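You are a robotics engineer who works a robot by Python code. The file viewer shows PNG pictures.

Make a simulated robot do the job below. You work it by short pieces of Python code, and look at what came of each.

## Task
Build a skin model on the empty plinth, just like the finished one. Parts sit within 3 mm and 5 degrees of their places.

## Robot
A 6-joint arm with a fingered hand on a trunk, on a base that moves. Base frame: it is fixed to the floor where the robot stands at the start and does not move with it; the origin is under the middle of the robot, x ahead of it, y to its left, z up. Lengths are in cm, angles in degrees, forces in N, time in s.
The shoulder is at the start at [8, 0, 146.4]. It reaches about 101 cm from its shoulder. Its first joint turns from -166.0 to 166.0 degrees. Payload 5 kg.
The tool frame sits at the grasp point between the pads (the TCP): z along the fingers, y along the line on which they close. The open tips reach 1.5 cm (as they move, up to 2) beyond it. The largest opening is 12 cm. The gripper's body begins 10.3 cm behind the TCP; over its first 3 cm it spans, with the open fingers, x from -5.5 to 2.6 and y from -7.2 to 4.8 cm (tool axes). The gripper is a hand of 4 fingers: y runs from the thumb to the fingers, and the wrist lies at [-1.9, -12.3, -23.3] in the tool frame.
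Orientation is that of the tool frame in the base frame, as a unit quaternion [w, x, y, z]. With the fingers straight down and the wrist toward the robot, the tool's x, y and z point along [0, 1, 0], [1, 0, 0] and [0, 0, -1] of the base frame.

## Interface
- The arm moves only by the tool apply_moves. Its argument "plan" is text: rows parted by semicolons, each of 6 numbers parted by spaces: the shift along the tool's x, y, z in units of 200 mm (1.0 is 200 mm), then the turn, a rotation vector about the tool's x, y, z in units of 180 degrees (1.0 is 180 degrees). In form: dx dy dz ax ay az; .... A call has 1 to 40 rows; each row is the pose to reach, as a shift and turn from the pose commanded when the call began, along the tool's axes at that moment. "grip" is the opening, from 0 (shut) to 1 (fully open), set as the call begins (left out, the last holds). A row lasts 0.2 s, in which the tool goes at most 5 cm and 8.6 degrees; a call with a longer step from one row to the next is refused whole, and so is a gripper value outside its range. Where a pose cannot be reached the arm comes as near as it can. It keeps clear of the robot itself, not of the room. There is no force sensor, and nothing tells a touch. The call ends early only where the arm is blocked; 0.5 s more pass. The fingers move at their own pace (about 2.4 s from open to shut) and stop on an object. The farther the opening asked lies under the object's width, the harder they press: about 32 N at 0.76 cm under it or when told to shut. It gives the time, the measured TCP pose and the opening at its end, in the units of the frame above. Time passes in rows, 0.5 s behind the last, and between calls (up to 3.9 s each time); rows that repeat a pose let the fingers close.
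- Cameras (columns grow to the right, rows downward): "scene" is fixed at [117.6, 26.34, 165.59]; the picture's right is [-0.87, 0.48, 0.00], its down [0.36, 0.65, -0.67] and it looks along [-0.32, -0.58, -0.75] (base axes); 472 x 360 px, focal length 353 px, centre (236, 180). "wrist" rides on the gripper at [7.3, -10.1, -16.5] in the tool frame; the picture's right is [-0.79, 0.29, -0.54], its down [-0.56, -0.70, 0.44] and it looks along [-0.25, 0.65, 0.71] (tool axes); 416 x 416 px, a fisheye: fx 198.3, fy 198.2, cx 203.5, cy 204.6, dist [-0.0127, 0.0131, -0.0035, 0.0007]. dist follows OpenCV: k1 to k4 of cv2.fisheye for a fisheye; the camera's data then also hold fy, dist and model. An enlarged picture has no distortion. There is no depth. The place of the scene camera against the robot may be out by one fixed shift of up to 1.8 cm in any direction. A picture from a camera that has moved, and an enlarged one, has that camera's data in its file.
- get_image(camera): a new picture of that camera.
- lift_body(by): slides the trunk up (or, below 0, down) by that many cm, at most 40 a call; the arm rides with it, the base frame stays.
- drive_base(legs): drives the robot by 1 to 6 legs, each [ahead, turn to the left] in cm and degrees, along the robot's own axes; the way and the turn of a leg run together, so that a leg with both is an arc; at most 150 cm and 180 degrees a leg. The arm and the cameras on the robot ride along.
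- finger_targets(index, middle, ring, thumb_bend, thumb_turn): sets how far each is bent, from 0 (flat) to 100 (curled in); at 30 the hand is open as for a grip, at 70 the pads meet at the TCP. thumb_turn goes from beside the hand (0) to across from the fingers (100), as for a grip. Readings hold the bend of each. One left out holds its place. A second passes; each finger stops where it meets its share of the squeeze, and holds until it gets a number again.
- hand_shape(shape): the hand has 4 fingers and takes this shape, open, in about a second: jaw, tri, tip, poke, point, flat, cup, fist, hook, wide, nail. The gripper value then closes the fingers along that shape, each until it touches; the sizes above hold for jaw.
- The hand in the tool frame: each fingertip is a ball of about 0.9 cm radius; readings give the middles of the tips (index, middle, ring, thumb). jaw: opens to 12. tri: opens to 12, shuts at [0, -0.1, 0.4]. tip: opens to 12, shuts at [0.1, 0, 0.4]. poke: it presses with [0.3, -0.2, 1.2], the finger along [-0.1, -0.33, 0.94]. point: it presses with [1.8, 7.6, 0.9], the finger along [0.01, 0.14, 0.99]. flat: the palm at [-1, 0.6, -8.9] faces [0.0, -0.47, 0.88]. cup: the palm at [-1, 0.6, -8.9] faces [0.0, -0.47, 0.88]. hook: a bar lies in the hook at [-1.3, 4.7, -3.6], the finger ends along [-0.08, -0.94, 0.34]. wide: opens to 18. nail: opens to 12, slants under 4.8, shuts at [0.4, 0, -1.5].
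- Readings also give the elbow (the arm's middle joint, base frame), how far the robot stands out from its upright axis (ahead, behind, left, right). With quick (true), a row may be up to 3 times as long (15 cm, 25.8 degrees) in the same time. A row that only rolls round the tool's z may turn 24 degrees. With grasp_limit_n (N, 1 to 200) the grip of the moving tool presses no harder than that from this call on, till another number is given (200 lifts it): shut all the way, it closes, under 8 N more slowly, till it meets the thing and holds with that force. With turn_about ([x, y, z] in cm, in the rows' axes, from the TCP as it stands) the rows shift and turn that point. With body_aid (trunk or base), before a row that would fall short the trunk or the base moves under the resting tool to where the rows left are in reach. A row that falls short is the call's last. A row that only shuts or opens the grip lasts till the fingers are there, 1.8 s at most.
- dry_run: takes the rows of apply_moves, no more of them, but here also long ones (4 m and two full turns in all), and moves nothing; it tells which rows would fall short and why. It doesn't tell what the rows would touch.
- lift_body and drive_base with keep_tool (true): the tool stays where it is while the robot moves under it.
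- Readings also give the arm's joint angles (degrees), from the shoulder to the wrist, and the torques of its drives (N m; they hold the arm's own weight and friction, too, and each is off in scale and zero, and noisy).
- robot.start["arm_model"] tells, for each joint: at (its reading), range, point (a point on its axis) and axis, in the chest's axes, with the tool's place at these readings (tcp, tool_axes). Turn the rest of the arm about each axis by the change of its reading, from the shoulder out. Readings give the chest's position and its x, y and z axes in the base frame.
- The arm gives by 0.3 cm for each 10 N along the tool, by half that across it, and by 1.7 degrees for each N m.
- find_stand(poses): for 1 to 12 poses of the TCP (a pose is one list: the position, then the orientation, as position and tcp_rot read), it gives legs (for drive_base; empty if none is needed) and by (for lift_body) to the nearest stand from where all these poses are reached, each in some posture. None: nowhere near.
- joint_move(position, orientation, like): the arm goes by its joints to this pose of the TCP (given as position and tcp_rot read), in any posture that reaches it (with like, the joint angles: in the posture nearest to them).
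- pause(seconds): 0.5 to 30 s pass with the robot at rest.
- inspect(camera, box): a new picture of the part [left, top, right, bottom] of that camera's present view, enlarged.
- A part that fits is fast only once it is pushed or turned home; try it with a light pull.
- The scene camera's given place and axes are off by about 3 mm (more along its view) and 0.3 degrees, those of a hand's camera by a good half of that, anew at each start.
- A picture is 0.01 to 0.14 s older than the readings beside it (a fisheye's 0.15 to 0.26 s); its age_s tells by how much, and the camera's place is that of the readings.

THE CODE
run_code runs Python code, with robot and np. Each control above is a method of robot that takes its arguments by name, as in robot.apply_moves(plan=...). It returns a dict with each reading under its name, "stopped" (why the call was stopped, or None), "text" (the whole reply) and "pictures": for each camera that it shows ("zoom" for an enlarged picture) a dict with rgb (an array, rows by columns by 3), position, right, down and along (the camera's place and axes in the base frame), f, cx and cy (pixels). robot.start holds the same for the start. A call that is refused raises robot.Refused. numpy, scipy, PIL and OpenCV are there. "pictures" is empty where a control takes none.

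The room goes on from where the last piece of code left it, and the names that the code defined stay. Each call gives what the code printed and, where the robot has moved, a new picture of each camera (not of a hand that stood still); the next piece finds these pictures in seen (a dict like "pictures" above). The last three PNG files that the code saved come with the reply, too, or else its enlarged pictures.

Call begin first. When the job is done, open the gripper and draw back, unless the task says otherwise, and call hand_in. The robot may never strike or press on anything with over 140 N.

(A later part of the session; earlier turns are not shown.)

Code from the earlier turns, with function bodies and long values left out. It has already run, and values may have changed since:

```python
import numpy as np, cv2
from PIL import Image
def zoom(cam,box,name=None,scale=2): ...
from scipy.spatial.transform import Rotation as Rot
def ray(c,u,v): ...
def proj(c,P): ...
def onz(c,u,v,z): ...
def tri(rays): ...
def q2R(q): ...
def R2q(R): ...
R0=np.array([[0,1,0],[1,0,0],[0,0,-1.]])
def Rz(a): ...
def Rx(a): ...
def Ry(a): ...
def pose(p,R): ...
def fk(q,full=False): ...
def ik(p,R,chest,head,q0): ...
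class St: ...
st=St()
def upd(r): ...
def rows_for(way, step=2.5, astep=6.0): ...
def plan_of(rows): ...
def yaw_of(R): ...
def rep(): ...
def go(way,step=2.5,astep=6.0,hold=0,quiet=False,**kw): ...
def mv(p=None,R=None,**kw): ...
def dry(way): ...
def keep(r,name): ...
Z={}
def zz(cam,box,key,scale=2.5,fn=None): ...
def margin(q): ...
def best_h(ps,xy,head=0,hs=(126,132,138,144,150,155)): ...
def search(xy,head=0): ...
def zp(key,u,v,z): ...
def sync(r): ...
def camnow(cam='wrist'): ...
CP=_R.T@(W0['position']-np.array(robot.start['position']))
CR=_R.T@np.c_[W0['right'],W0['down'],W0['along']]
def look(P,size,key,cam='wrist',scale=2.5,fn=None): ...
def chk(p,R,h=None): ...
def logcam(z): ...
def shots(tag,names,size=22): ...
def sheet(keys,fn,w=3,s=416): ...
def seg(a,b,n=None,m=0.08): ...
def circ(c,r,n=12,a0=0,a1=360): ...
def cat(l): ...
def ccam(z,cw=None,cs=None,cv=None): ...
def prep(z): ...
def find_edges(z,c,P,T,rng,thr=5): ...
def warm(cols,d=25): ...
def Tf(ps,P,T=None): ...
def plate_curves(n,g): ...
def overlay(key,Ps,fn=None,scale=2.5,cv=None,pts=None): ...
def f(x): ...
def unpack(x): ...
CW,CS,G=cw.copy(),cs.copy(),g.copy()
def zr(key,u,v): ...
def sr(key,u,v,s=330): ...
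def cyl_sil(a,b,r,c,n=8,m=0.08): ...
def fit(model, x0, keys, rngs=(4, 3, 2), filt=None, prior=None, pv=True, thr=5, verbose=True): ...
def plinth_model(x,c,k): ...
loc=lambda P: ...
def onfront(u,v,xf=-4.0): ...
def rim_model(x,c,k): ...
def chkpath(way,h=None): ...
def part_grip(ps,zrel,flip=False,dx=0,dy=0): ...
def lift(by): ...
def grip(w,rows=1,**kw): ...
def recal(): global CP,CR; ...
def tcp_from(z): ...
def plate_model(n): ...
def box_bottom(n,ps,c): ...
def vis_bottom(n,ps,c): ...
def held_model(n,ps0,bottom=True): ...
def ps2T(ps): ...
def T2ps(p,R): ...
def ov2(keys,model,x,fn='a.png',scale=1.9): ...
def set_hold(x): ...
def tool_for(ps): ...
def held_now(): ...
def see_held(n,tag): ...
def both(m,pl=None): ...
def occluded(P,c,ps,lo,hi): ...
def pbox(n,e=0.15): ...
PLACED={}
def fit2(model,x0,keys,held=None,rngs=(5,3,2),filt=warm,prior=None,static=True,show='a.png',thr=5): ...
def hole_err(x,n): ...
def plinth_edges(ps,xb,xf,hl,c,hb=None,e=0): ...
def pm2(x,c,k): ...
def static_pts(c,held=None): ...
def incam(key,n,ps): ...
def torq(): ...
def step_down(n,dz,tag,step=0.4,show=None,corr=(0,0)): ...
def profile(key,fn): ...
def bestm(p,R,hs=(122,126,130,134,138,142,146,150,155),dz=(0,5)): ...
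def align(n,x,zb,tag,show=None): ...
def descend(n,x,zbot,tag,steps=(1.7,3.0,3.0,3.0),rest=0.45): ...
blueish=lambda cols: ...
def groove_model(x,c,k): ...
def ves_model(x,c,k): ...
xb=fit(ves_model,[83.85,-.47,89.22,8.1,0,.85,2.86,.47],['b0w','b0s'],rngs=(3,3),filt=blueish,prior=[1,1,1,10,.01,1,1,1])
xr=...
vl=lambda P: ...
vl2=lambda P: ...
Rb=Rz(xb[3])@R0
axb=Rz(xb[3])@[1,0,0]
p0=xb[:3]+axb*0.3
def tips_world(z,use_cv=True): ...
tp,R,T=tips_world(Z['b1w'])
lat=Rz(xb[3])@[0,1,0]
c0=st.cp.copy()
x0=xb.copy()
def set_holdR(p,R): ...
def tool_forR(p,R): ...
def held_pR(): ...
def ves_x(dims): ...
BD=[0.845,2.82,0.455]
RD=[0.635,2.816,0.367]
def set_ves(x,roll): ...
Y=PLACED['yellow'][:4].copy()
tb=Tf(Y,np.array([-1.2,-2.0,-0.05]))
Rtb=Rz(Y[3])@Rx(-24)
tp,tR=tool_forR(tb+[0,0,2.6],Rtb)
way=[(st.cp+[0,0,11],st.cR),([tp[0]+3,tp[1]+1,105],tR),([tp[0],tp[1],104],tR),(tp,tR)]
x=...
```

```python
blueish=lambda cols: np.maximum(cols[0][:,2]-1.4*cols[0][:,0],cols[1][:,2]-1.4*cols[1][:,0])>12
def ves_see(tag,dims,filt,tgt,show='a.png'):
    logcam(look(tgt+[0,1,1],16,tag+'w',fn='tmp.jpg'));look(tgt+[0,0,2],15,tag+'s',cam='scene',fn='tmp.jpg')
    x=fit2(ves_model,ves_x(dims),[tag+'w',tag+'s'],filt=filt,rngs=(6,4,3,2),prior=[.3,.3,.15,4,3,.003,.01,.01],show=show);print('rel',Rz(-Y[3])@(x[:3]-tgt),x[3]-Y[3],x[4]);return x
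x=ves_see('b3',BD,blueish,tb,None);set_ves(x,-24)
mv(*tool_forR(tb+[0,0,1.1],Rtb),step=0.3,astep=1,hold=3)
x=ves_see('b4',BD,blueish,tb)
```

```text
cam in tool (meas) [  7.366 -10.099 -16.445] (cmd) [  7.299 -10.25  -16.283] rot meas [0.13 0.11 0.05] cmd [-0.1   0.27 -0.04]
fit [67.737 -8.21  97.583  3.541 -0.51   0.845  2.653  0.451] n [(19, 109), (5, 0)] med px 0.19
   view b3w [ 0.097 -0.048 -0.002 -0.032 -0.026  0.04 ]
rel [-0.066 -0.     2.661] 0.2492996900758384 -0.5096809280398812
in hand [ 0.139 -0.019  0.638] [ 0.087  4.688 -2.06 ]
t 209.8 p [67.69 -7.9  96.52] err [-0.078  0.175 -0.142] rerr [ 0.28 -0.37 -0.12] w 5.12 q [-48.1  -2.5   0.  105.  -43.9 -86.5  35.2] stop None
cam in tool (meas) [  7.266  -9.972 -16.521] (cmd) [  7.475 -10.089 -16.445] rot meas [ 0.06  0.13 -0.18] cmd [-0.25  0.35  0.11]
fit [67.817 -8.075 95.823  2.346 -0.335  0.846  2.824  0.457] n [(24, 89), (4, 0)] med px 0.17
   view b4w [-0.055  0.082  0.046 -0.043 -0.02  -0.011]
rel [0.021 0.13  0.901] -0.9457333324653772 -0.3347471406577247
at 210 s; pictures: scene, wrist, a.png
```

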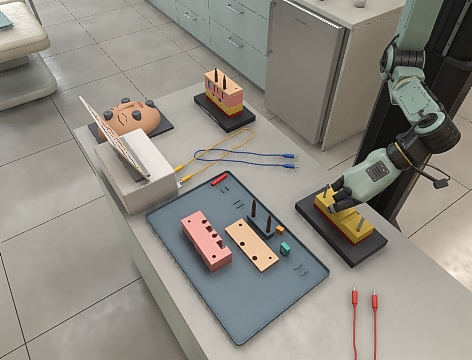

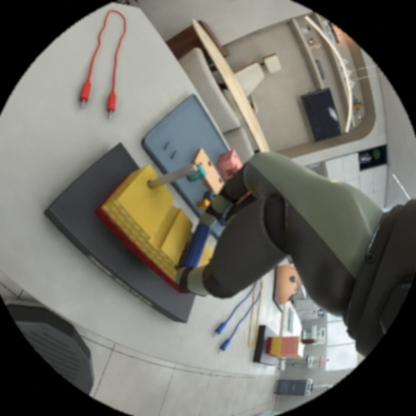

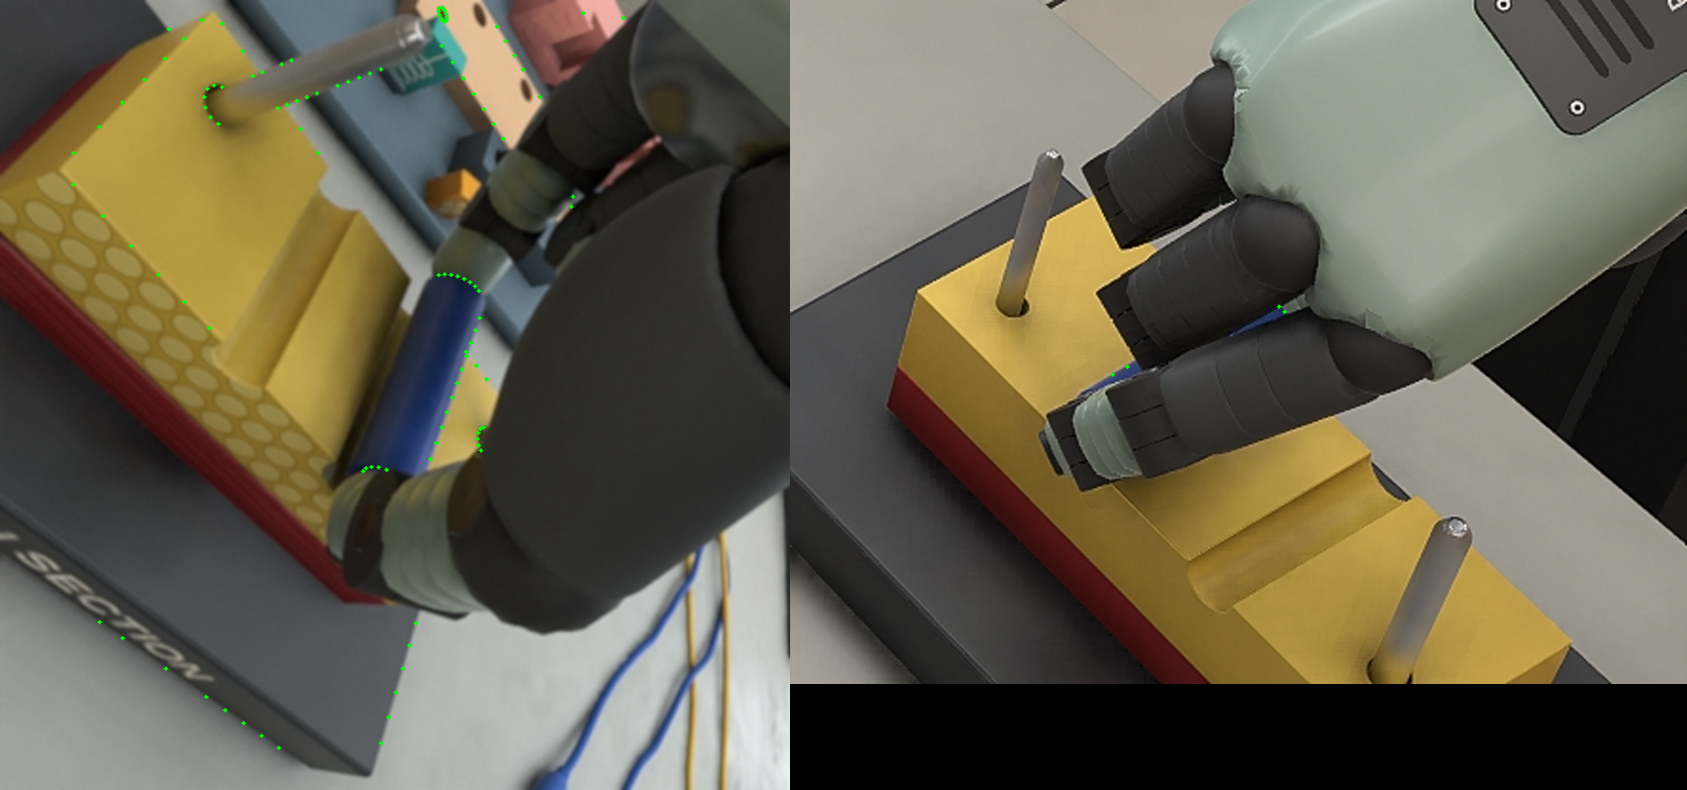

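```python
mv(st.cp+Rz(Y[3])@[0,-0.08,-0.9],step=0.2,hold=2)
look(tb+[0,1,1],14,'b5w')
grip(7.0,rows=2)
mv(st.cp+[0,1,8],step=1.0)
mv([72,-13,110],Rz(4)@R0,hold=3)
def vesm(dims): return lambda x,c,k: ves_model(np.r_[x[:5],dims],c,k)
logcam(look(tb,16,'b6w',fn='tmp.jpg'));look(tb,14,'b6s',cam='scene',fn='tmp.jpg')
x=fit2(vesm(BD),np.r_[tb,Y[3],0],['b6w','b6s'],filt=blueish,rngs=(6,4,3,2));print('rel',Rz(-Y[3])@(x[:3]-tb),x[3]-Y[3],x[4])
```

```text
t 211.3 p [67.88 -8.13 95.71] err [ 0.108  0.025 -0.052] rerr [ 0.37 -0.3  -0.22] w 5.15 q [-48.   -2.7   0.  103.7 -44.  -85.4  36.3] stop None
w 6.93 tips [[0.03, 4.46, 0.52], [-1.28, -0.36, -5.61], [-3.31, -0.81, -6.58], [-0.04, -4.57, 0.28]] bend [46.0, 93.0, 95.0, 47.0, 100.0]
t 215.4 p [ 67.71  -7.03 103.46] err [-0.062  0.125 -0.302] rerr [ 0.28 -0.37 -0.12] w 6.93 q [-49.    0.5   0.  113.8 -44.3 -95.6  27.6] stop None
t 217.2 p [ 71.92 -12.96 109.9 ] err [-0.08  0.04 -0.1 ] rerr [ 0.01 -0.32  0.3 ] w 6.92 q [-23.4  -0.9   0.  130.7 -14.5 -94.9  18.5] stop None
cam in tool (meas) [  7.345 -10.156 -16.309] (cmd) [  7.341 -10.363 -16.15 ] rot meas [ 0.01 -0.03  0.03] cmd [-0.32 -0.05 -0.27]
fit [67.801 -8.349 94.9    4.651 -0.07 ] n [(46, 141), (42, 0)] med px 0.29
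   view b6w [-0.008 -0.191 -0.178 -0.297 -0.003  0.042]
rel [-0.01  -0.142 -0.023] 1.358672278597569 -0.06982691478782686
at 217 s; pictures: scene, wrist, b5w.png, a.png
```

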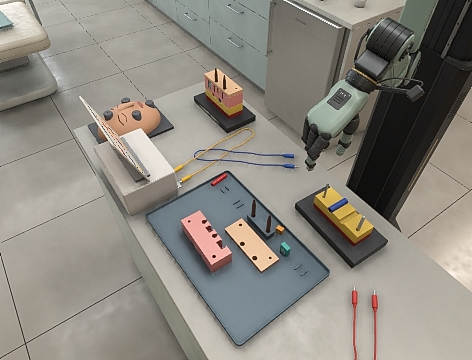

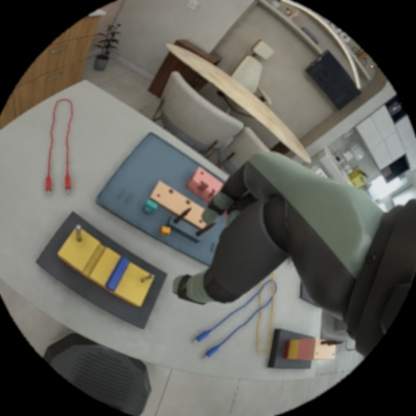

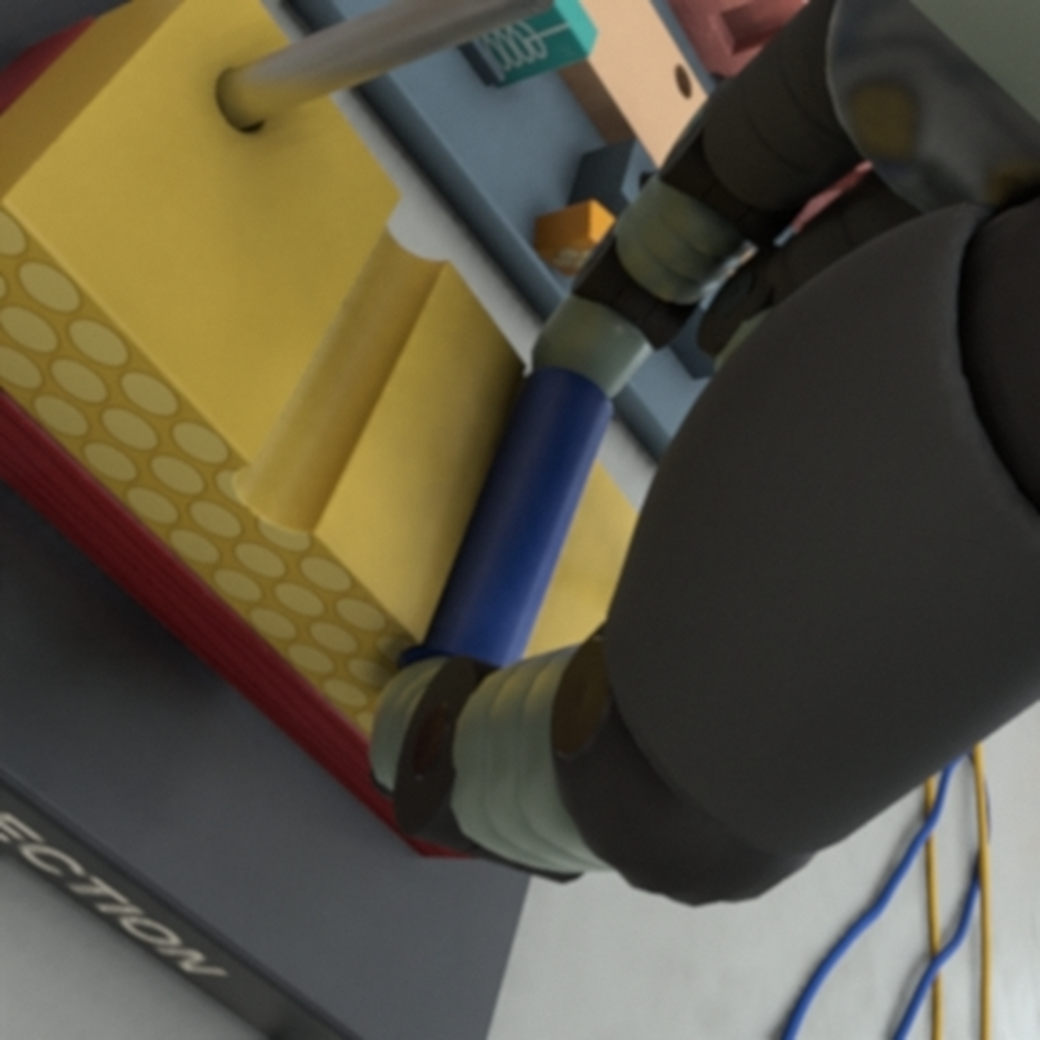

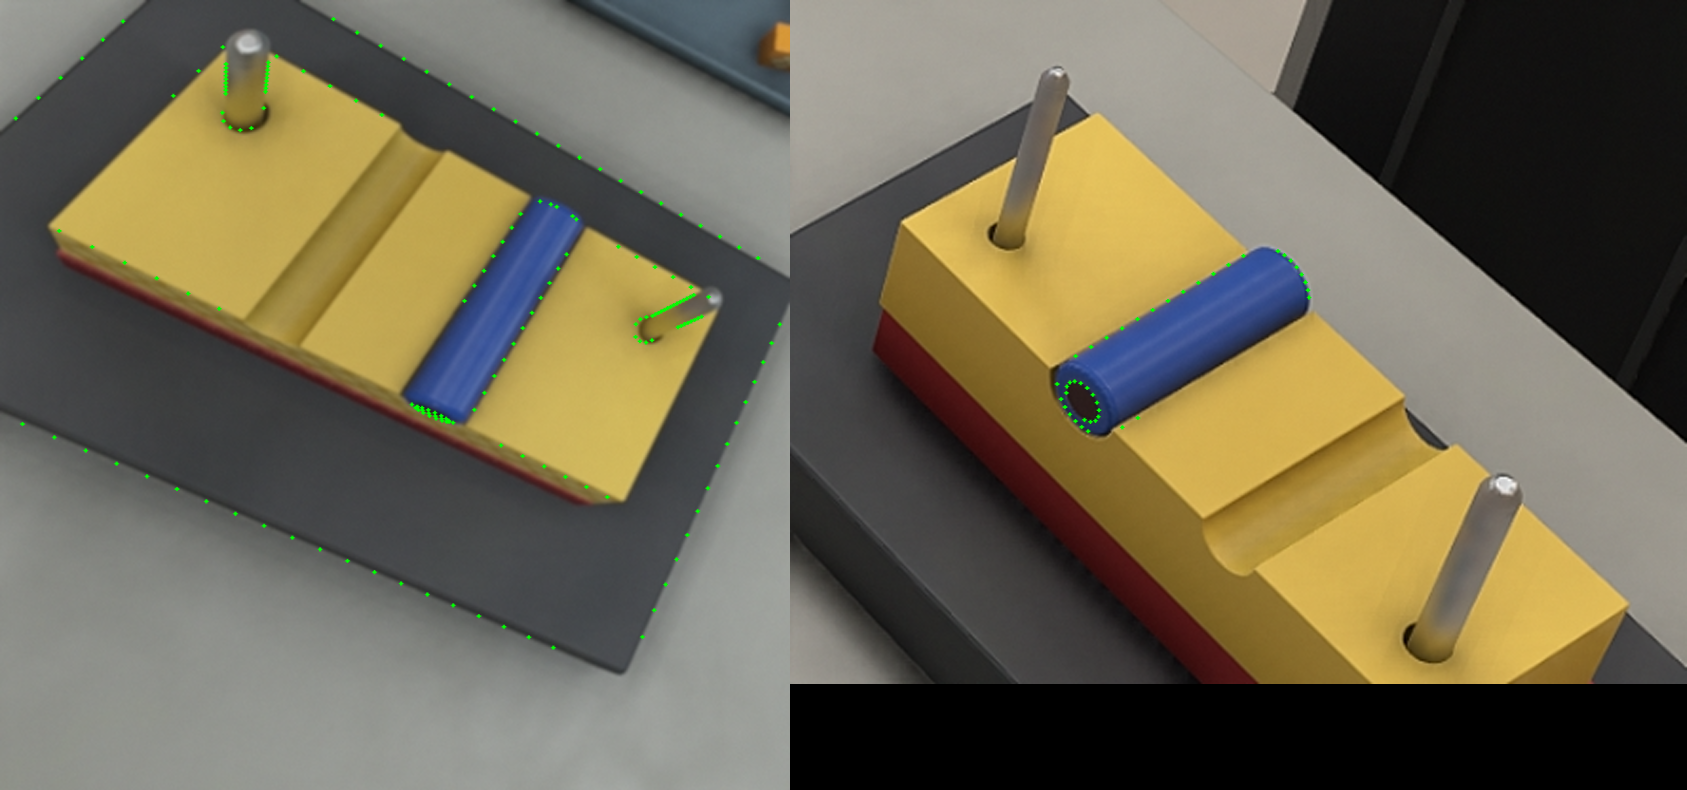

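```python
yl=PLACED.pop('yellow');m=held_model('yellow',yl,bottom=False)
x=fit2(m,yl,['b6w','b6s'],held='yellow',rngs=(5,3,2),show=None);hole_err(x,'yellow');PLACED['yellow']=x.copy();Y=x[:4].copy()
Rr=Rz(xr[3])@R0;axr=Rz(xr[3])@[1,0,0];latr=Rz(xr[3])@[0,1,0]
p0=xr[:3]+axr*0.85;way=[([82,-30,106],Rr),([p0[0],p0[1],100],Rr)]
chkpath(way+[([p0[0],p0[1],90],Rr)])
go(way,grip=7.6/12,hold=1)
mv([p0[0],p0[1],92.3],Rr,step=1.2,hold=3);print(st.r['fingertips'])
logcam(look([89,-33,90],16,'r1w',fn='tmp.jpg'));look([88,-35,91],14,'r1s',cam='scene',fn='tmp.jpg')
x=fit2(vesm(RD),xr[:5],['r1w','r1s'],filt=warm,rngs=(5,3,2),prior=[1,1,.02,10,.01],show=None)
tp,R,T=tips_world(Z['r1w']);print('tcp',tp,tp-st.cp,'tips in vessel frame',(T-x[:3])@Rz(x[3]))
Image.fromarray(np.hstack([overlay(k,np.vstack([T[[0,3]],vesm(RD)(x,ccam(Z[k]),k)[0]]),scale=2,cv=Z[k]['cv'])[:720] for k in ('r1w','r1s')])).save('a.png')
```

```text
fit [68.92  -6.266 94.981  3.735  0.123 -0.323] n [(51, 87), (48, 0)] med px 0.21
   view b6w [ 0.013 -0.159 -0.16  -0.226 -0.063 -0.008]
hole err big [ 0.058 -0.053  1.611] small [ 0.031 -0.053  1.59 ] tilt [ 0.123 -0.323]
path margin 17.5 err 0.0 end q [ 17.  13.   0.  79.  18. -59. -32.]
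t 220.7 p [ 89.01 -35.06  99.92] err [ 0.034  0.197 -0.08 ] rerr [ 0.36 -0.28 -0.1 ] w 7.45 q [ 16.6  13.4   0.   94.5  16.5 -74.3 -25.9] stop None
t 222.7 p [ 89.01 -35.17  92.15] err [ 0.034  0.087 -0.15 ] rerr [ 0.2 -0.3 -0.1] w 7.45 q [ 16.7  12.7   0.   82.4  18.  -62.  -30.1] stop None
[[0.0, 4.59, 0.52], [-1.28, -0.36, -5.61], [-3.26, -0.75, -6.46], [0.0, -4.79, 0.27]]
cam in tool (meas) [  7.202 -10.232 -16.427] (cmd) [  7.261 -10.263 -16.23 ] rot meas [-0.01  0.19  0.04] cmd [-0.35  0.31  0.13]
fit [ 88.129 -35.504  89.02   14.973   0.001] n [(34, 0), (42, 0)] med px 0.14
   view r1w [ 0.042 -0.107  0.028  0.034  0.016 -0.01 ]
tcp [ 89.049 -35.188  92.195] [ 0.073  0.07  -0.105] tips in vessel frame [[ 5.564  0.068  2.686]
 [ 0.572 -1.24   8.776]
 [ 0.175 -3.225  9.613]
 [-3.818  0.073  2.873]]
at 223 s; pictures: scene, wrist, a.png
```

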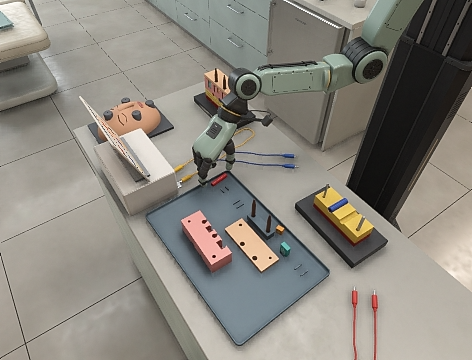

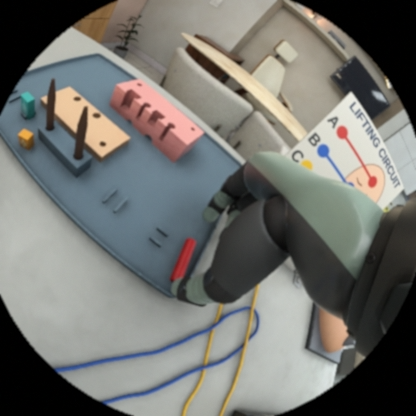

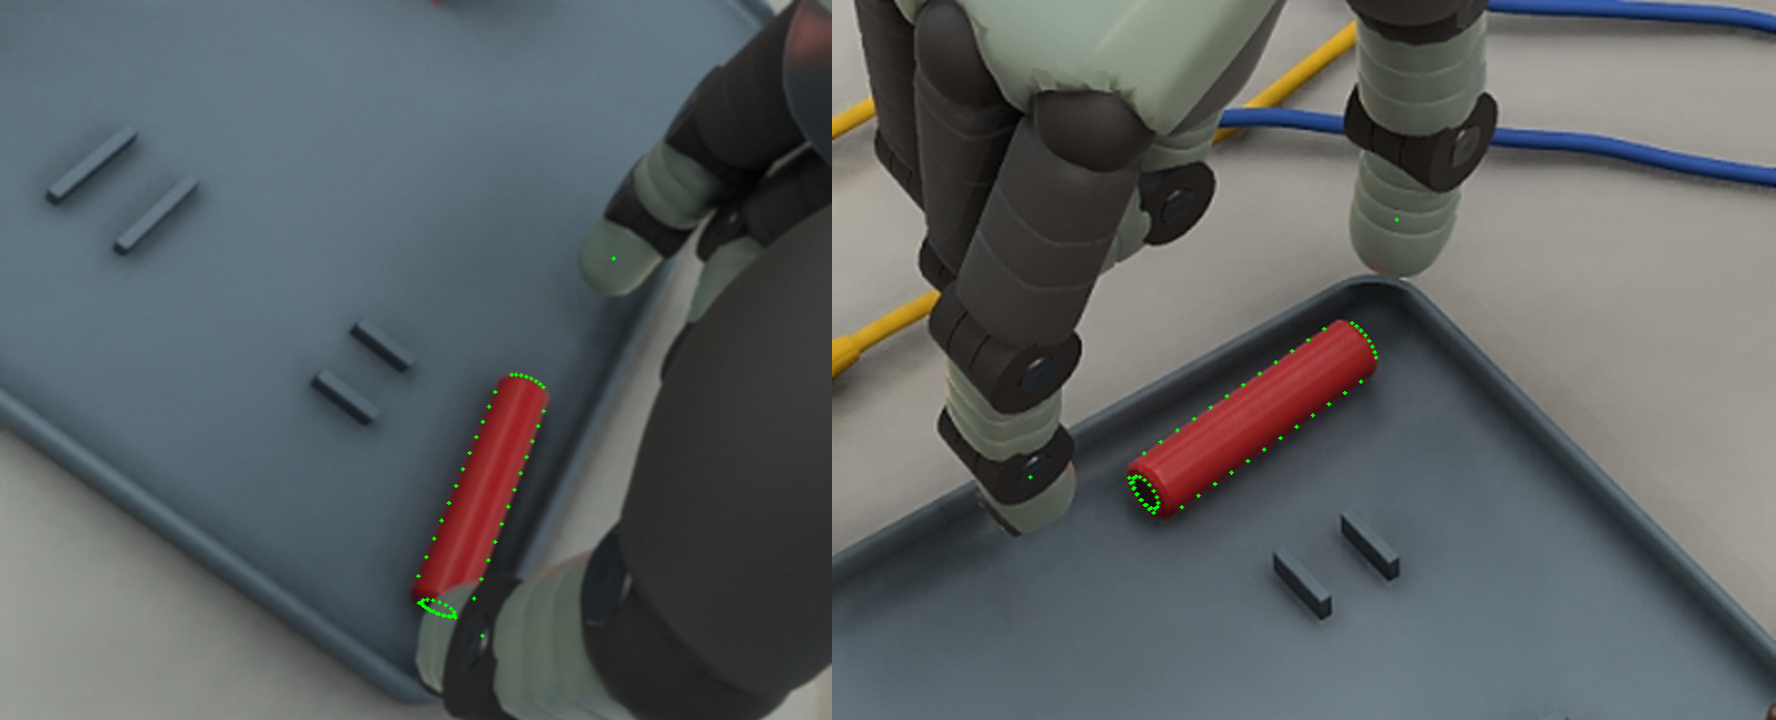

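```python
Rr2=Rz(xr[3])@Ry(-1.5)@R0
mv(st.cp,Rr2,quiet=True);c0=st.cp.copy()
th=lambda lx,z: c0+axr*(lx+3.82)+[0,0,z-91.77]
go([(th(-3.88,90.4),Rr2),(th(-3.6,90.02),Rr2),(th(-2.4,90.02),Rr2),(th(-2.9,90.02),Rr2)],step=0.2,hold=3);print(st.r['fingertips'])
logcam(look([89,-34,89],14,'r2w',fn='tmp.jpg'));look([89,-35,90],13,'r2s',cam='scene',fn='tmp.jpg')
x0=xr[:5].copy();x0[:3]+=axr*1.2
x=fit2(vesm(RD),x0,['r2w','r2s'],filt=warm,rngs=(12,8,5,3,2),prior=[1,1,.02,10,.01],show=None)
tp,R,T=tips_world(Z['r2w']);print('tcp',tp,tp-st.cp,'tips in vessel frame',(T-x[:3])@Rz(x[3]))
Image.fromarray(np.hstack([overlay(k,np.vstack([T[[0,3]],vesm(RD)(x,ccam(Z[k]),k)[0]]),scale=2,cv=Z[k]['cv'])[:720] for k in ('r2w','r2s')])).save('a.png')
```

```text
t 227.7 p [ 89.99 -34.78  90.44] err [ 0.125  0.238 -0.11 ] rerr [ 0.49 -0.23 -0.09] w 7.51 q [ 16.5  13.3   0.   78.2  19.5 -57.3 -31.7] stop None
[[0.0, 4.59, 0.52], [-1.28, -0.36, -5.61], [-3.26, -0.75, -6.46], [0.0, -4.79, 0.27]]
cam in tool (meas) [  7.126 -10.224 -16.258] (cmd) [  7.226 -10.132 -16.131] rot meas [ 0.05 -0.04 -0.02] cmd [-0.31  0.37  0.08]
fit [ 89.412 -35.197  89.029  14.994   0.001] n [(40, 0), (39, 0)] med px 0.15
   view r2w [-0.057  0.166 -0.285 -0.006 -0.009  0.01 ]
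tcp [ 89.64  -35.032  90.361] [-0.225 -0.013 -0.189] tips in vessel frame [[ 4.867  0.102  0.956]
 [-0.274 -1.216  6.919]
 [-0.691 -3.201  7.743]
 [-4.516  0.106  0.912]]
at 228 s; pictures: scene, wrist, a.png
```

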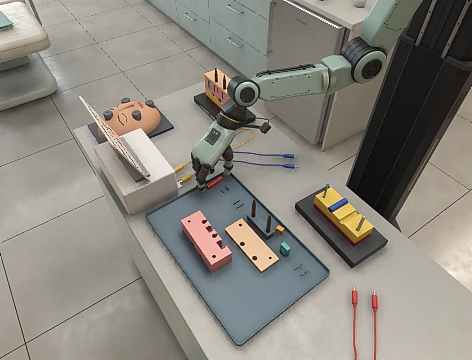

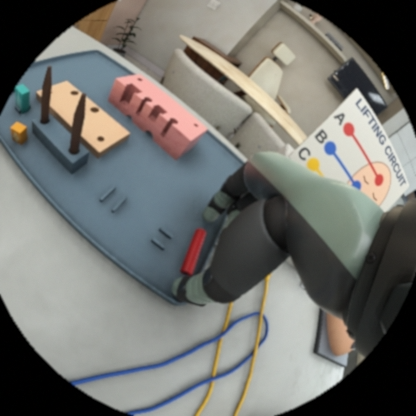

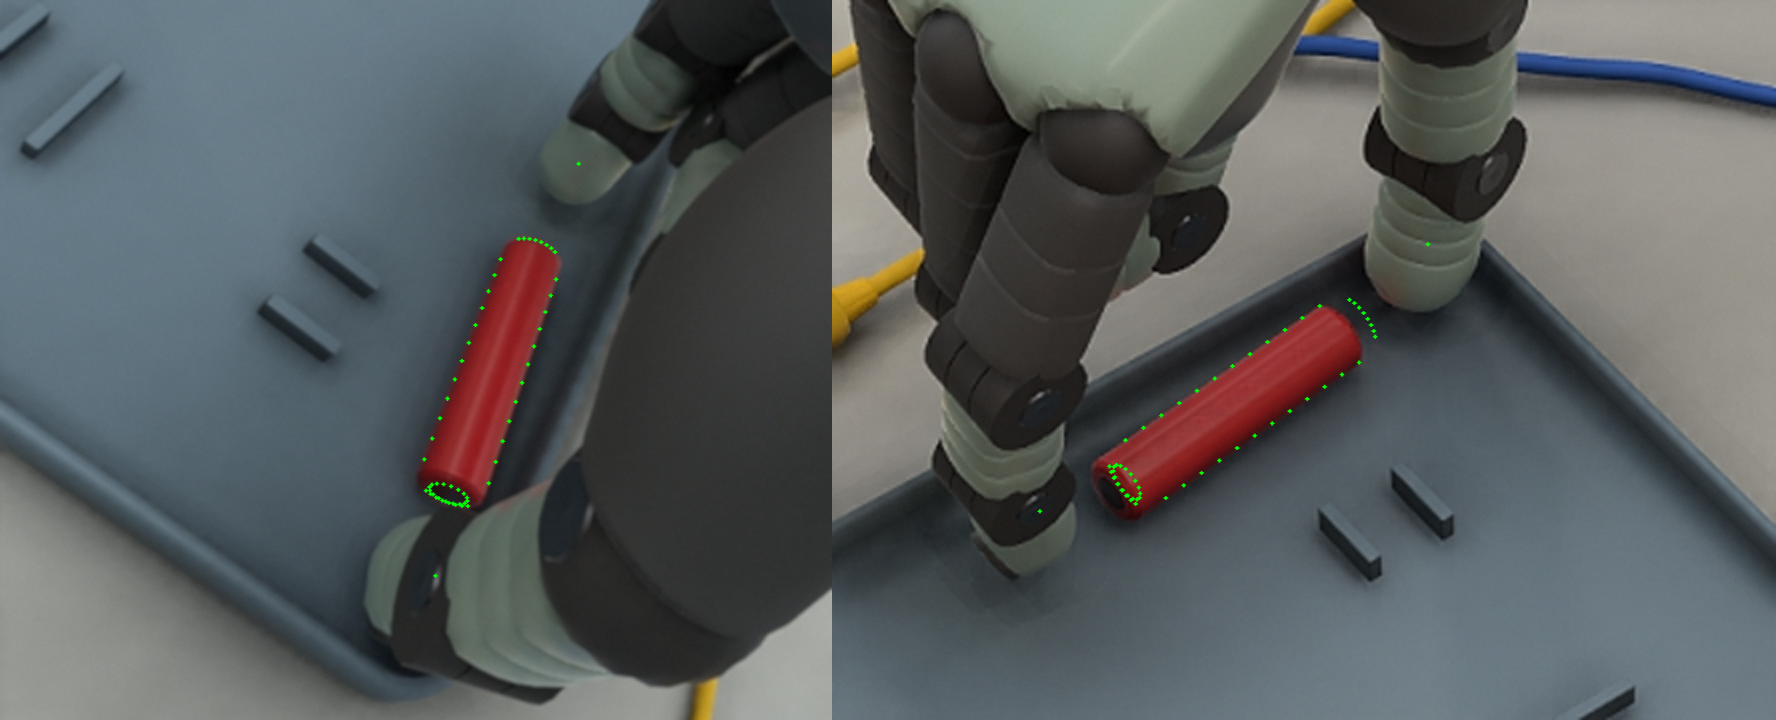

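```python
x0=x.copy();x0[:3]+=axr*0.33
x=fit2(vesm(RD),x0,['r2w','r2s'],filt=warm,rngs=(5,3,2),prior=[1,1,.02,10,.01],show=None)
tp,R,T=tips_world(Z['r2w']);rel=(T-x[:3])@Rz(x[3]);print('tcp',tp,tp-st.cp,rel);xr2=x.copy()
dz=(rel[0,2]+rel[3,2])/2-0.34
go([(st.cp+axr*0.3-latr*0.08,Rr2),(st.cp+axr*0.3-latr*0.08-[0,0,dz],Rr2)],step=0.2,hold=2)
r=grip(0,rows=4,grasp_limit_n=7);rep()
mv(st.cp+[0,0,3],step=0.5,hold=3);print(st.r['fingertips'],st.r['width'])
logcam(look([90,-34,92],15,'r3w',fn='tmp.jpg'));look([90,-35,93],14,'r3s',cam='scene',fn='tmp.jpg')
x0=xr2.copy();x0[:3]+=axr*0.45+[0,0,3]
x=fit2(vesm(RD),x0,['r3w','r3s'],filt=warm,rngs=(9,6,3,2))
```

```text
fit [ 89.763 -35.111  89.02   14.959   0.001] n [(40, 0), (40, 0)] med px 0.14
   view r2w [ 0.026 -0.054 -0.017  0.034  0.028  0.007]
tcp [ 90.    -34.949  90.334] [ 0.135  0.069 -0.216] [[ 4.876  0.099  0.943]
 [-0.269 -1.221  6.902]
 [-0.686 -3.206  7.726]
 [-4.507  0.096  0.89 ]]
t 229.2 p [ 90.25 -34.73  89.9 ] err [ 0.075  0.288 -0.074] rerr [ 0.38 -0.   -0.18] w 7.52 q [ 16.4  13.9   0.   76.7  19.5 -56.5 -31.8] stop None
w 5.1 tips [[-0.01, 3.08, 0.45], [-1.07, -0.38, -6.76], [-3.3, -0.66, -7.56], [-0.05, -3.91, 0.28]] bend [55.0, 100.0, 100.0, 52.0, 100.0]
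t 231.7 p [ 90.21 -34.74  89.92] err [ 0.035  0.278 -0.054] rerr [ 0.38 -0.   -0.18] w 5.1 q [ 16.4  13.9   0.   76.7  19.4 -56.6 -31.8] stop None
t 233.7 p [ 90.03 -35.14  92.77] err [-0.145 -0.122 -0.204] rerr [ 0.33 -0.25 -0.09] w 5.1 q [ 16.6  13.3   0.   82.2  18.7 -61.1 -30.3] stop None
[[0.07, 3.17, 0.53], [-1.09, -0.31, -6.94], [-3.21, -0.47, -7.83], [-0.05, -3.91, 0.28]] 5.1
cam in tool (meas) [  7.458 -10.121 -16.519] (cmd) [  7.324 -10.381 -16.294] rot meas [0.1  0.09 0.03] cmd [-0.23  0.34  0.13]
fit [ 89.999 -34.788  92.2    14.42    0.02 ] n [(33, 0), (31, 0)] med px 0.12
   view r3w [-0.097 -0.003 -0.269 -0.002 -0.03  -0.003]
at 234 s; pictures: scene, wrist, a.png
```

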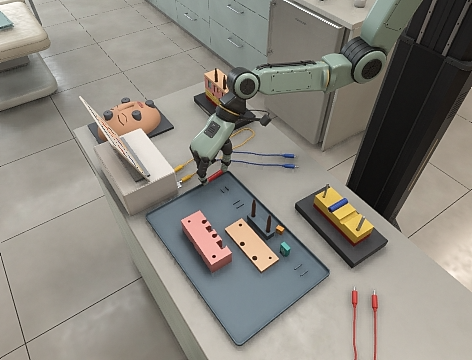

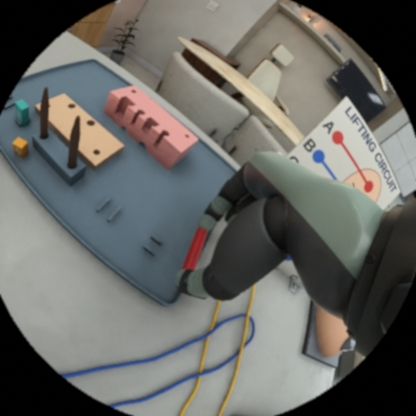

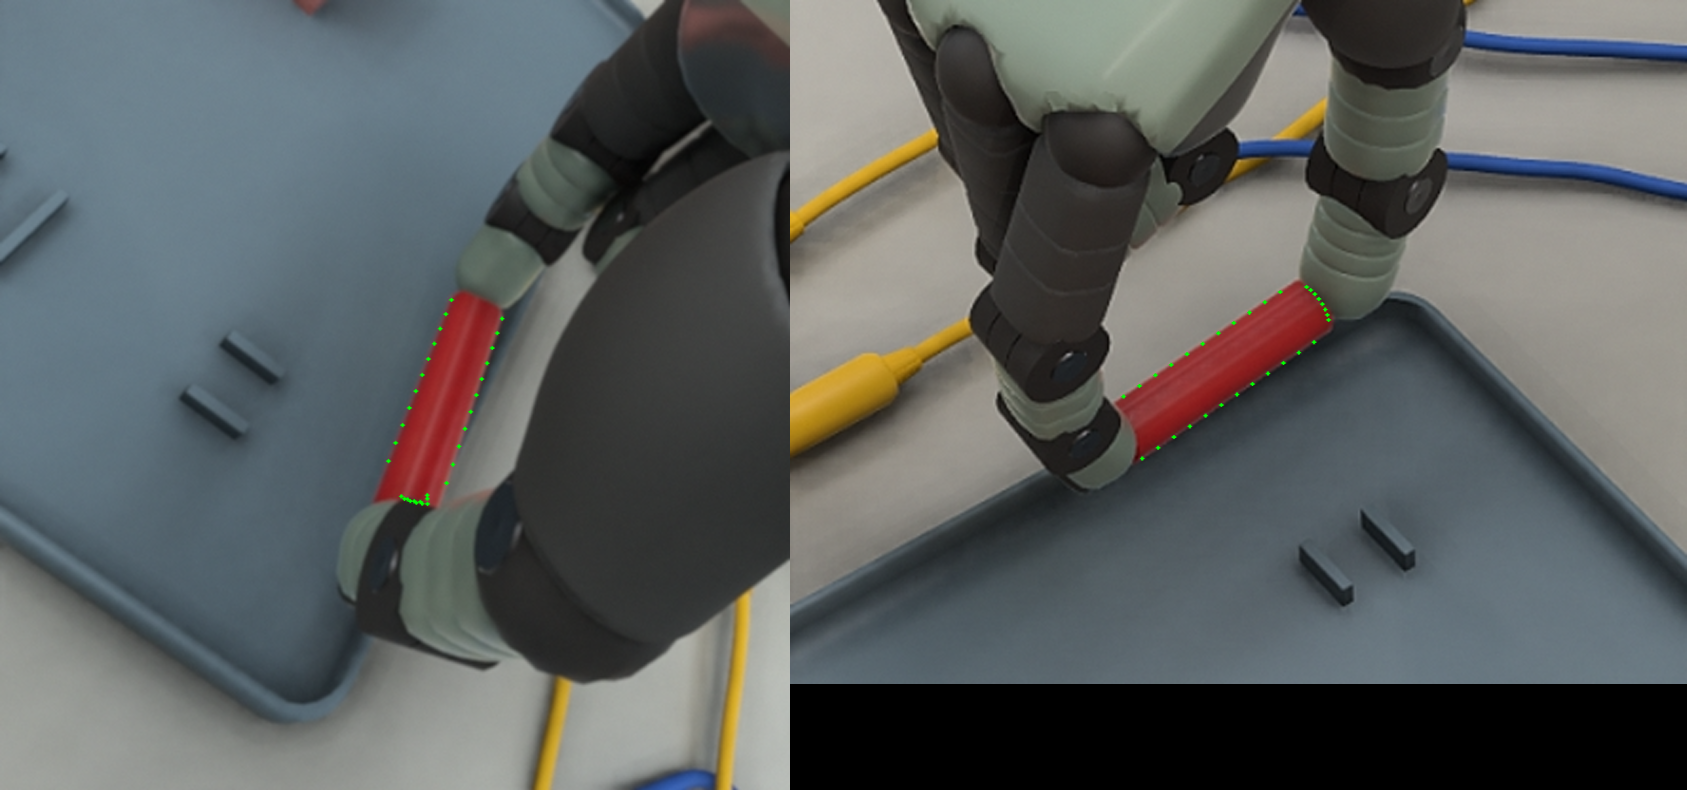

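```python
def vesm2(dims):
    def m(x,c,k):
        P,T=ves_model(np.r_[x[:5],dims],c,k);i=np.r_[0:24,40:48];return P[i],T[i]
    return m
x0=np.r_[st.cp+st.cR@[0,-0.37,0.85],14.5,0]
x=fit2(vesm2(RD),x0,['r3w','r3s'],filt=warm,rngs=(9,6,3,2),show='b.png');set_ves(x,0)
tr=Tf(Y,np.array([-1.2,2.2,-0.06]));Rtr=Rz(Y[3])
tp,tR=tool_forR(tr+[0,0,1.8],Rtr);print(tp)
way=[(st.cp+[0,0,13],st.cR),([tp[0]+4,tp[1]-2,106],tR),([tp[0],tp[1],104],tR),(tp,tR)]
def ves_see(tag,dims,filt,tgt,show='a.png'):
    logcam(look(tgt+[0,1,1],16,tag+'w',fn='tmp.jpg'));look(tgt+[0,0,2],15,tag+'s',cam='scene',fn='tmp.jpg')
    x=fit2(vesm2(dims),ves_x(dims)[:5],[tag+'w',tag+'s'],filt=filt,rngs=(6,4,3,2),prior=[.3,.3,.15,4,3],show=show);print('rel',Rz(-Y[3])@(x[:3]-tgt),x[3]-Y[3],x[4]);return x
reddish=lambda cols: np.maximum(cols[0][:,0]-1.8*cols[0][:,1],cols[1][:,0]-1.8*cols[1][:,1])>8
if chkpath(way+[(tp-[0,0,2],tR)]):
    go(way[:3],step=1.6,astep=4);mv(tp,step=0.8,hold=3);print(st.r['fingertips'],st.r['width'])
    x=ves_see('r4',RD,reddish,tr)
```

```text
fit [ 89.8   -35.195  91.719  14.415   0.068] n [(31, 0), (31, 0)] med px 0.24
   view r3w [ 0.051 -0.016  0.03   0.012  0.015 -0.009]
in hand [-0.074 -0.441  1.244] [-0.008  1.568 -0.635]
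[67.979 -4.044 97.976]
path margin 25.5 err 0.0 end q [-40.  -6.   0. 110. -25. -75.  41.]
t 241.2 p [ 67.97  -4.03 103.92] err [-0.009  0.014 -0.08 ] rerr [ 0.35 -0.12  0.09] w 4.87 q [-40.2  -2.9   0.  121.2 -24.  -87.2  35.4] stop None
t 243.4 p [68.05 -3.91 97.84] err [ 0.071  0.134 -0.136] rerr [0.34 0.04 0.09] w 4.92 q [-40.3  -5.3   0.  113.  -24.6 -77.7  40. ] stop None
[[0.12, 3.21, 0.44], [-1.09, -0.31, -6.94], [-3.21, -0.47, -7.83], [-0.09, -3.8, 0.38]] 4.92
cam in tool (meas) [  7.308 -10.352 -16.353] (cmd) [  7.322 -10.281 -16.261] rot meas [-0.   -0.1   0.04] cmd [ 0.01  0.25 -0.05]
fit [67.729 -4.077 96.727  4.66   1.732] n [(31, 110), (23, 0)] med px 0.21
   view r4w [ 0.083 -0.151  0.009 -0.028 -0.034  0.055]
rel [0.154 0.062 1.806] 0.9254241344652616 1.73211509194481
at 243 s; pictures: scene, wrist, b.png, a.png
```

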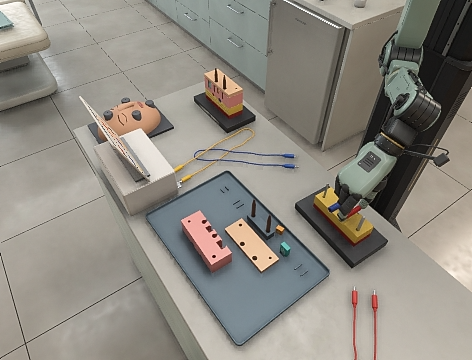

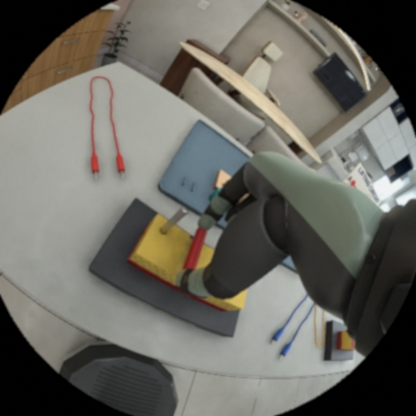

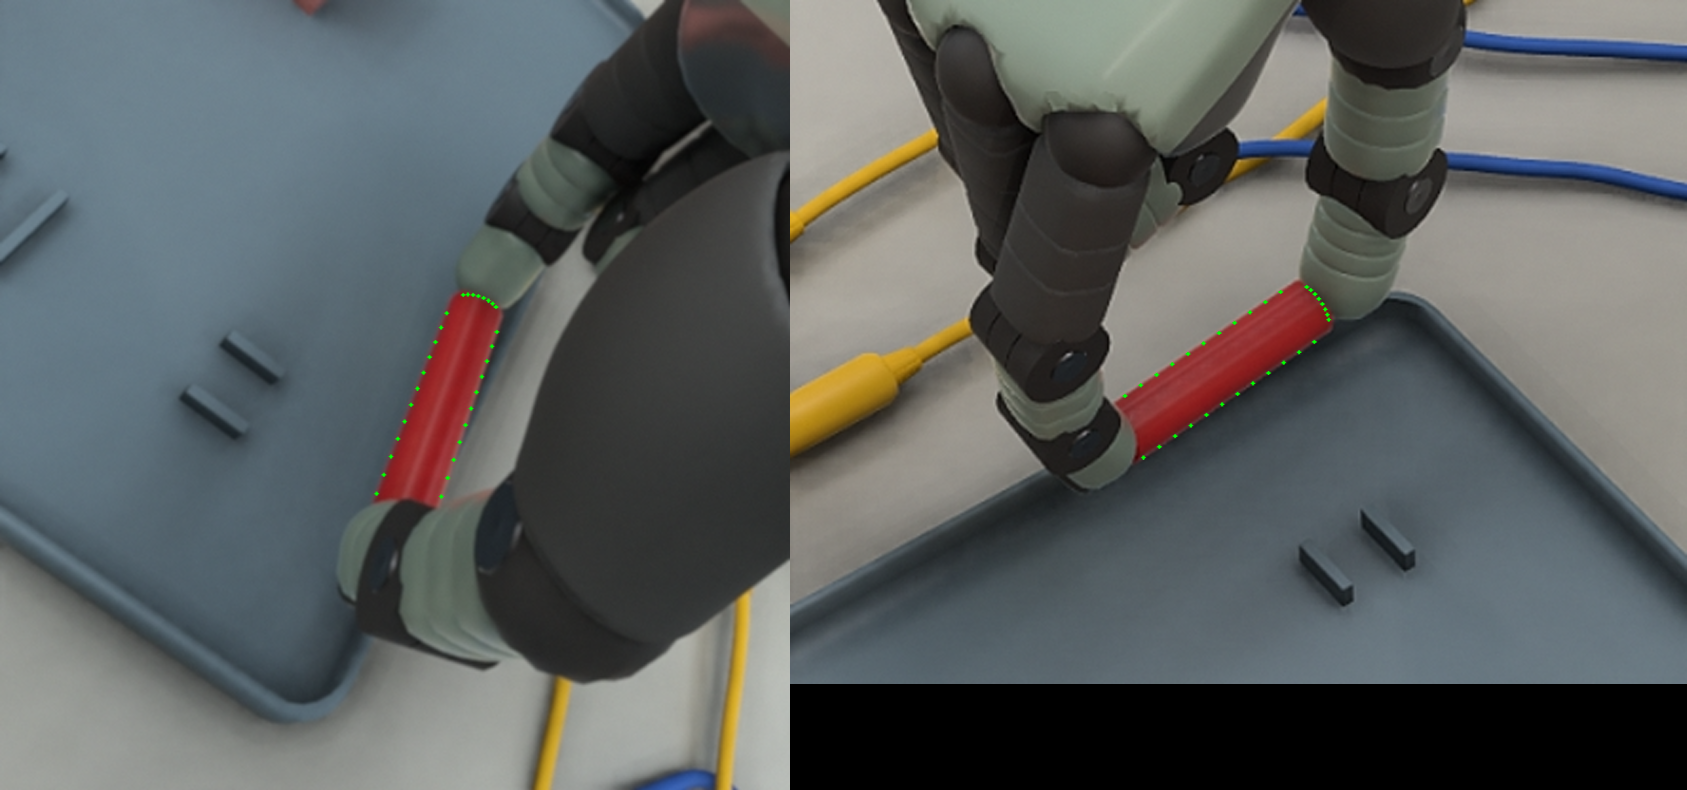

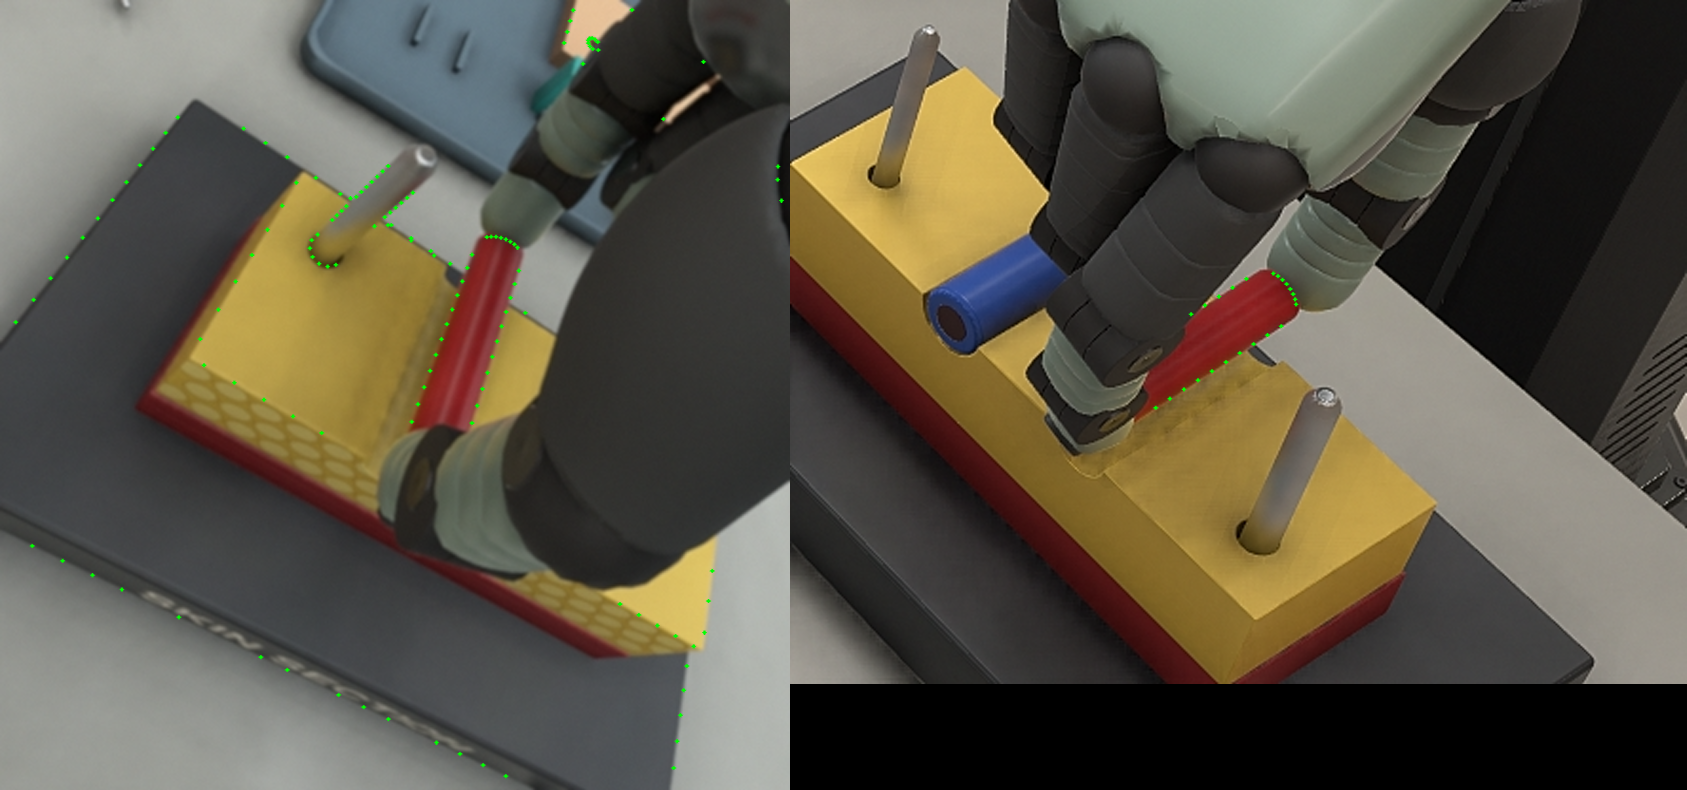

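```python
set_ves(x,0)
mv(*tool_forR(tr+[0,0,0.7],Rtr),step=0.3,astep=1,hold=3)
x=ves_see('r5',RD,reddish,tr,None);rel=Rz(-Y[3])@(x[:3]-tr)
if abs(rel[0])<0.25 and abs(rel[1])<0.25:
    mv(st.cp-Rz(Y[3])@(rel*[1,1,1]),step=0.2,hold=2)
    grip(7.0,rows=2)
    mv(st.cp+[0,0,8],step=1.0)
    mv([72,-13,110],Rz(4)@R0,hold=3)
    logcam(look(tr-[0,2,0],18,'r6w',fn='tmp.jpg'));look(tr-[0,2,0],16,'r6s',cam='scene',fn='tmp.jpg')
    yl=PLACED.pop('yellow');m=held_model('yellow',yl,bottom=False)
    x=fit2(m,yl,['r6w','r6s'],held='yellow',rngs=(5,3,2),show=None);hole_err(x,'yellow');PLACED['yellow']=x.copy();Y=x[:4].copy()
    for t,D,f_ in ((Tf(Y,np.array([-1.2,-2.0,-0.05])),BD,blueish),(Tf(Y,np.array([-1.2,2.2,-0.06])),RD,reddish)):
        x=fit2(vesm(D),np.r_[t,Y[3],0],['r6w','r6s'],filt=f_,rngs=(6,4,3,2));print('rel',Rz(-Y[3])@(x[:3]-t),x[3]-Y[3],x[4])
```

```text
in hand [-0.014 -0.286  1.242] [0.   3.3  0.29]
t 244.9 p [67.75 -4.12 96.84] err [-0.042  0.002 -0.037] rerr [ 0.3  -0.01 -0.11] w 4.92 q [-41.4  -6.5   0.  111.8 -27.  -75.2  43.2] stop None
cam in tool (meas) [  7.329 -10.086 -16.495] (cmd) [  7.272 -10.123 -16.492] rot meas [ 0.22  0.06 -0.15] cmd [ 0.18  0.36 -0.02]
fit [67.581 -4.166 95.752  2.946 -1.286] n [(31, 110), (23, 0)] med px 0.17
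   view r5w [ 0.085 -0.065  0.026 -0.057 -0.018  0.195]
rel [ 0.001 -0.017  0.832] -0.7887386545529655 -1.286014114302884
t 246.4 p [67.82 -4.15 95.93] err [ 0.03  -0.045 -0.116] rerr [ 0.38  0.07 -0.11] w 4.9 q [-41.3  -6.7   0.  110.5 -27.1 -73.9  43.8] stop None
w 7.11 tips [[0.06, 4.38, 0.58], [-1.09, -0.42, -5.66], [-3.28, -0.9, -6.56], [0.0, -4.42, 0.33]] bend [46.0, 93.0, 95.0, 47.0, 100.0]
t 250.2 p [ 67.62  -4.06 103.91] err [-0.17   0.045 -0.136] rerr [ 0.3  -0.01 -0.11] w 7.11 q [-41.7  -3.9   0.  121.4 -26.2 -86.2  37.9] stop None
t 251.9 p [ 72.12 -13.04 109.82] err [ 0.12 -0.04 -0.18] rerr [ 0.09 -0.24  0.05] w 7.11 q [-23.   -0.6   0.  130.5 -14.3 -95.   18.4] stop None
cam in tool (meas) [  7.394 -10.195 -16.355] (cmd) [  7.316 -10.154 -16.14 ] rot meas [ 0.09  0.04 -0.1 ] cmd [-0.15  0.11 -0.15]
fit [68.913 -6.26  94.974  3.83   0.04  -0.248] n [(52, 102), (54, 0)] med px 0.23
   view r6w [ 0.234 -0.065 -0.16  -0.057 -0.071  0.021]
hole err big [ 0.037 -0.05   1.596] small [ 0.03  -0.05   1.591] tilt [ 0.04  -0.248]
fit [67.813 -8.329 94.927  4.367 -0.084] n [(55, 173), (39, 0)] med px 0.26
   view r6w [ 0.237 -0.063 -0.144 -0.059 -0.092  0.019]
rel [-0.036  0.009  0.003] 0.536173366956826 -0.0842638831260016
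fit [67.475 -4.188 94.902  3.618  0.523] n [(52, 173), (44, 0)] med px 0.31
   view r6w [ 0.218 -0.08  -0.158 -0.085 -0.051  0.019]
rel [-0.096 -0.037 -0.012] -0.21240690421214214 0.5226078167172693
at 252 s; pictures: scene, wrist, a.png
```

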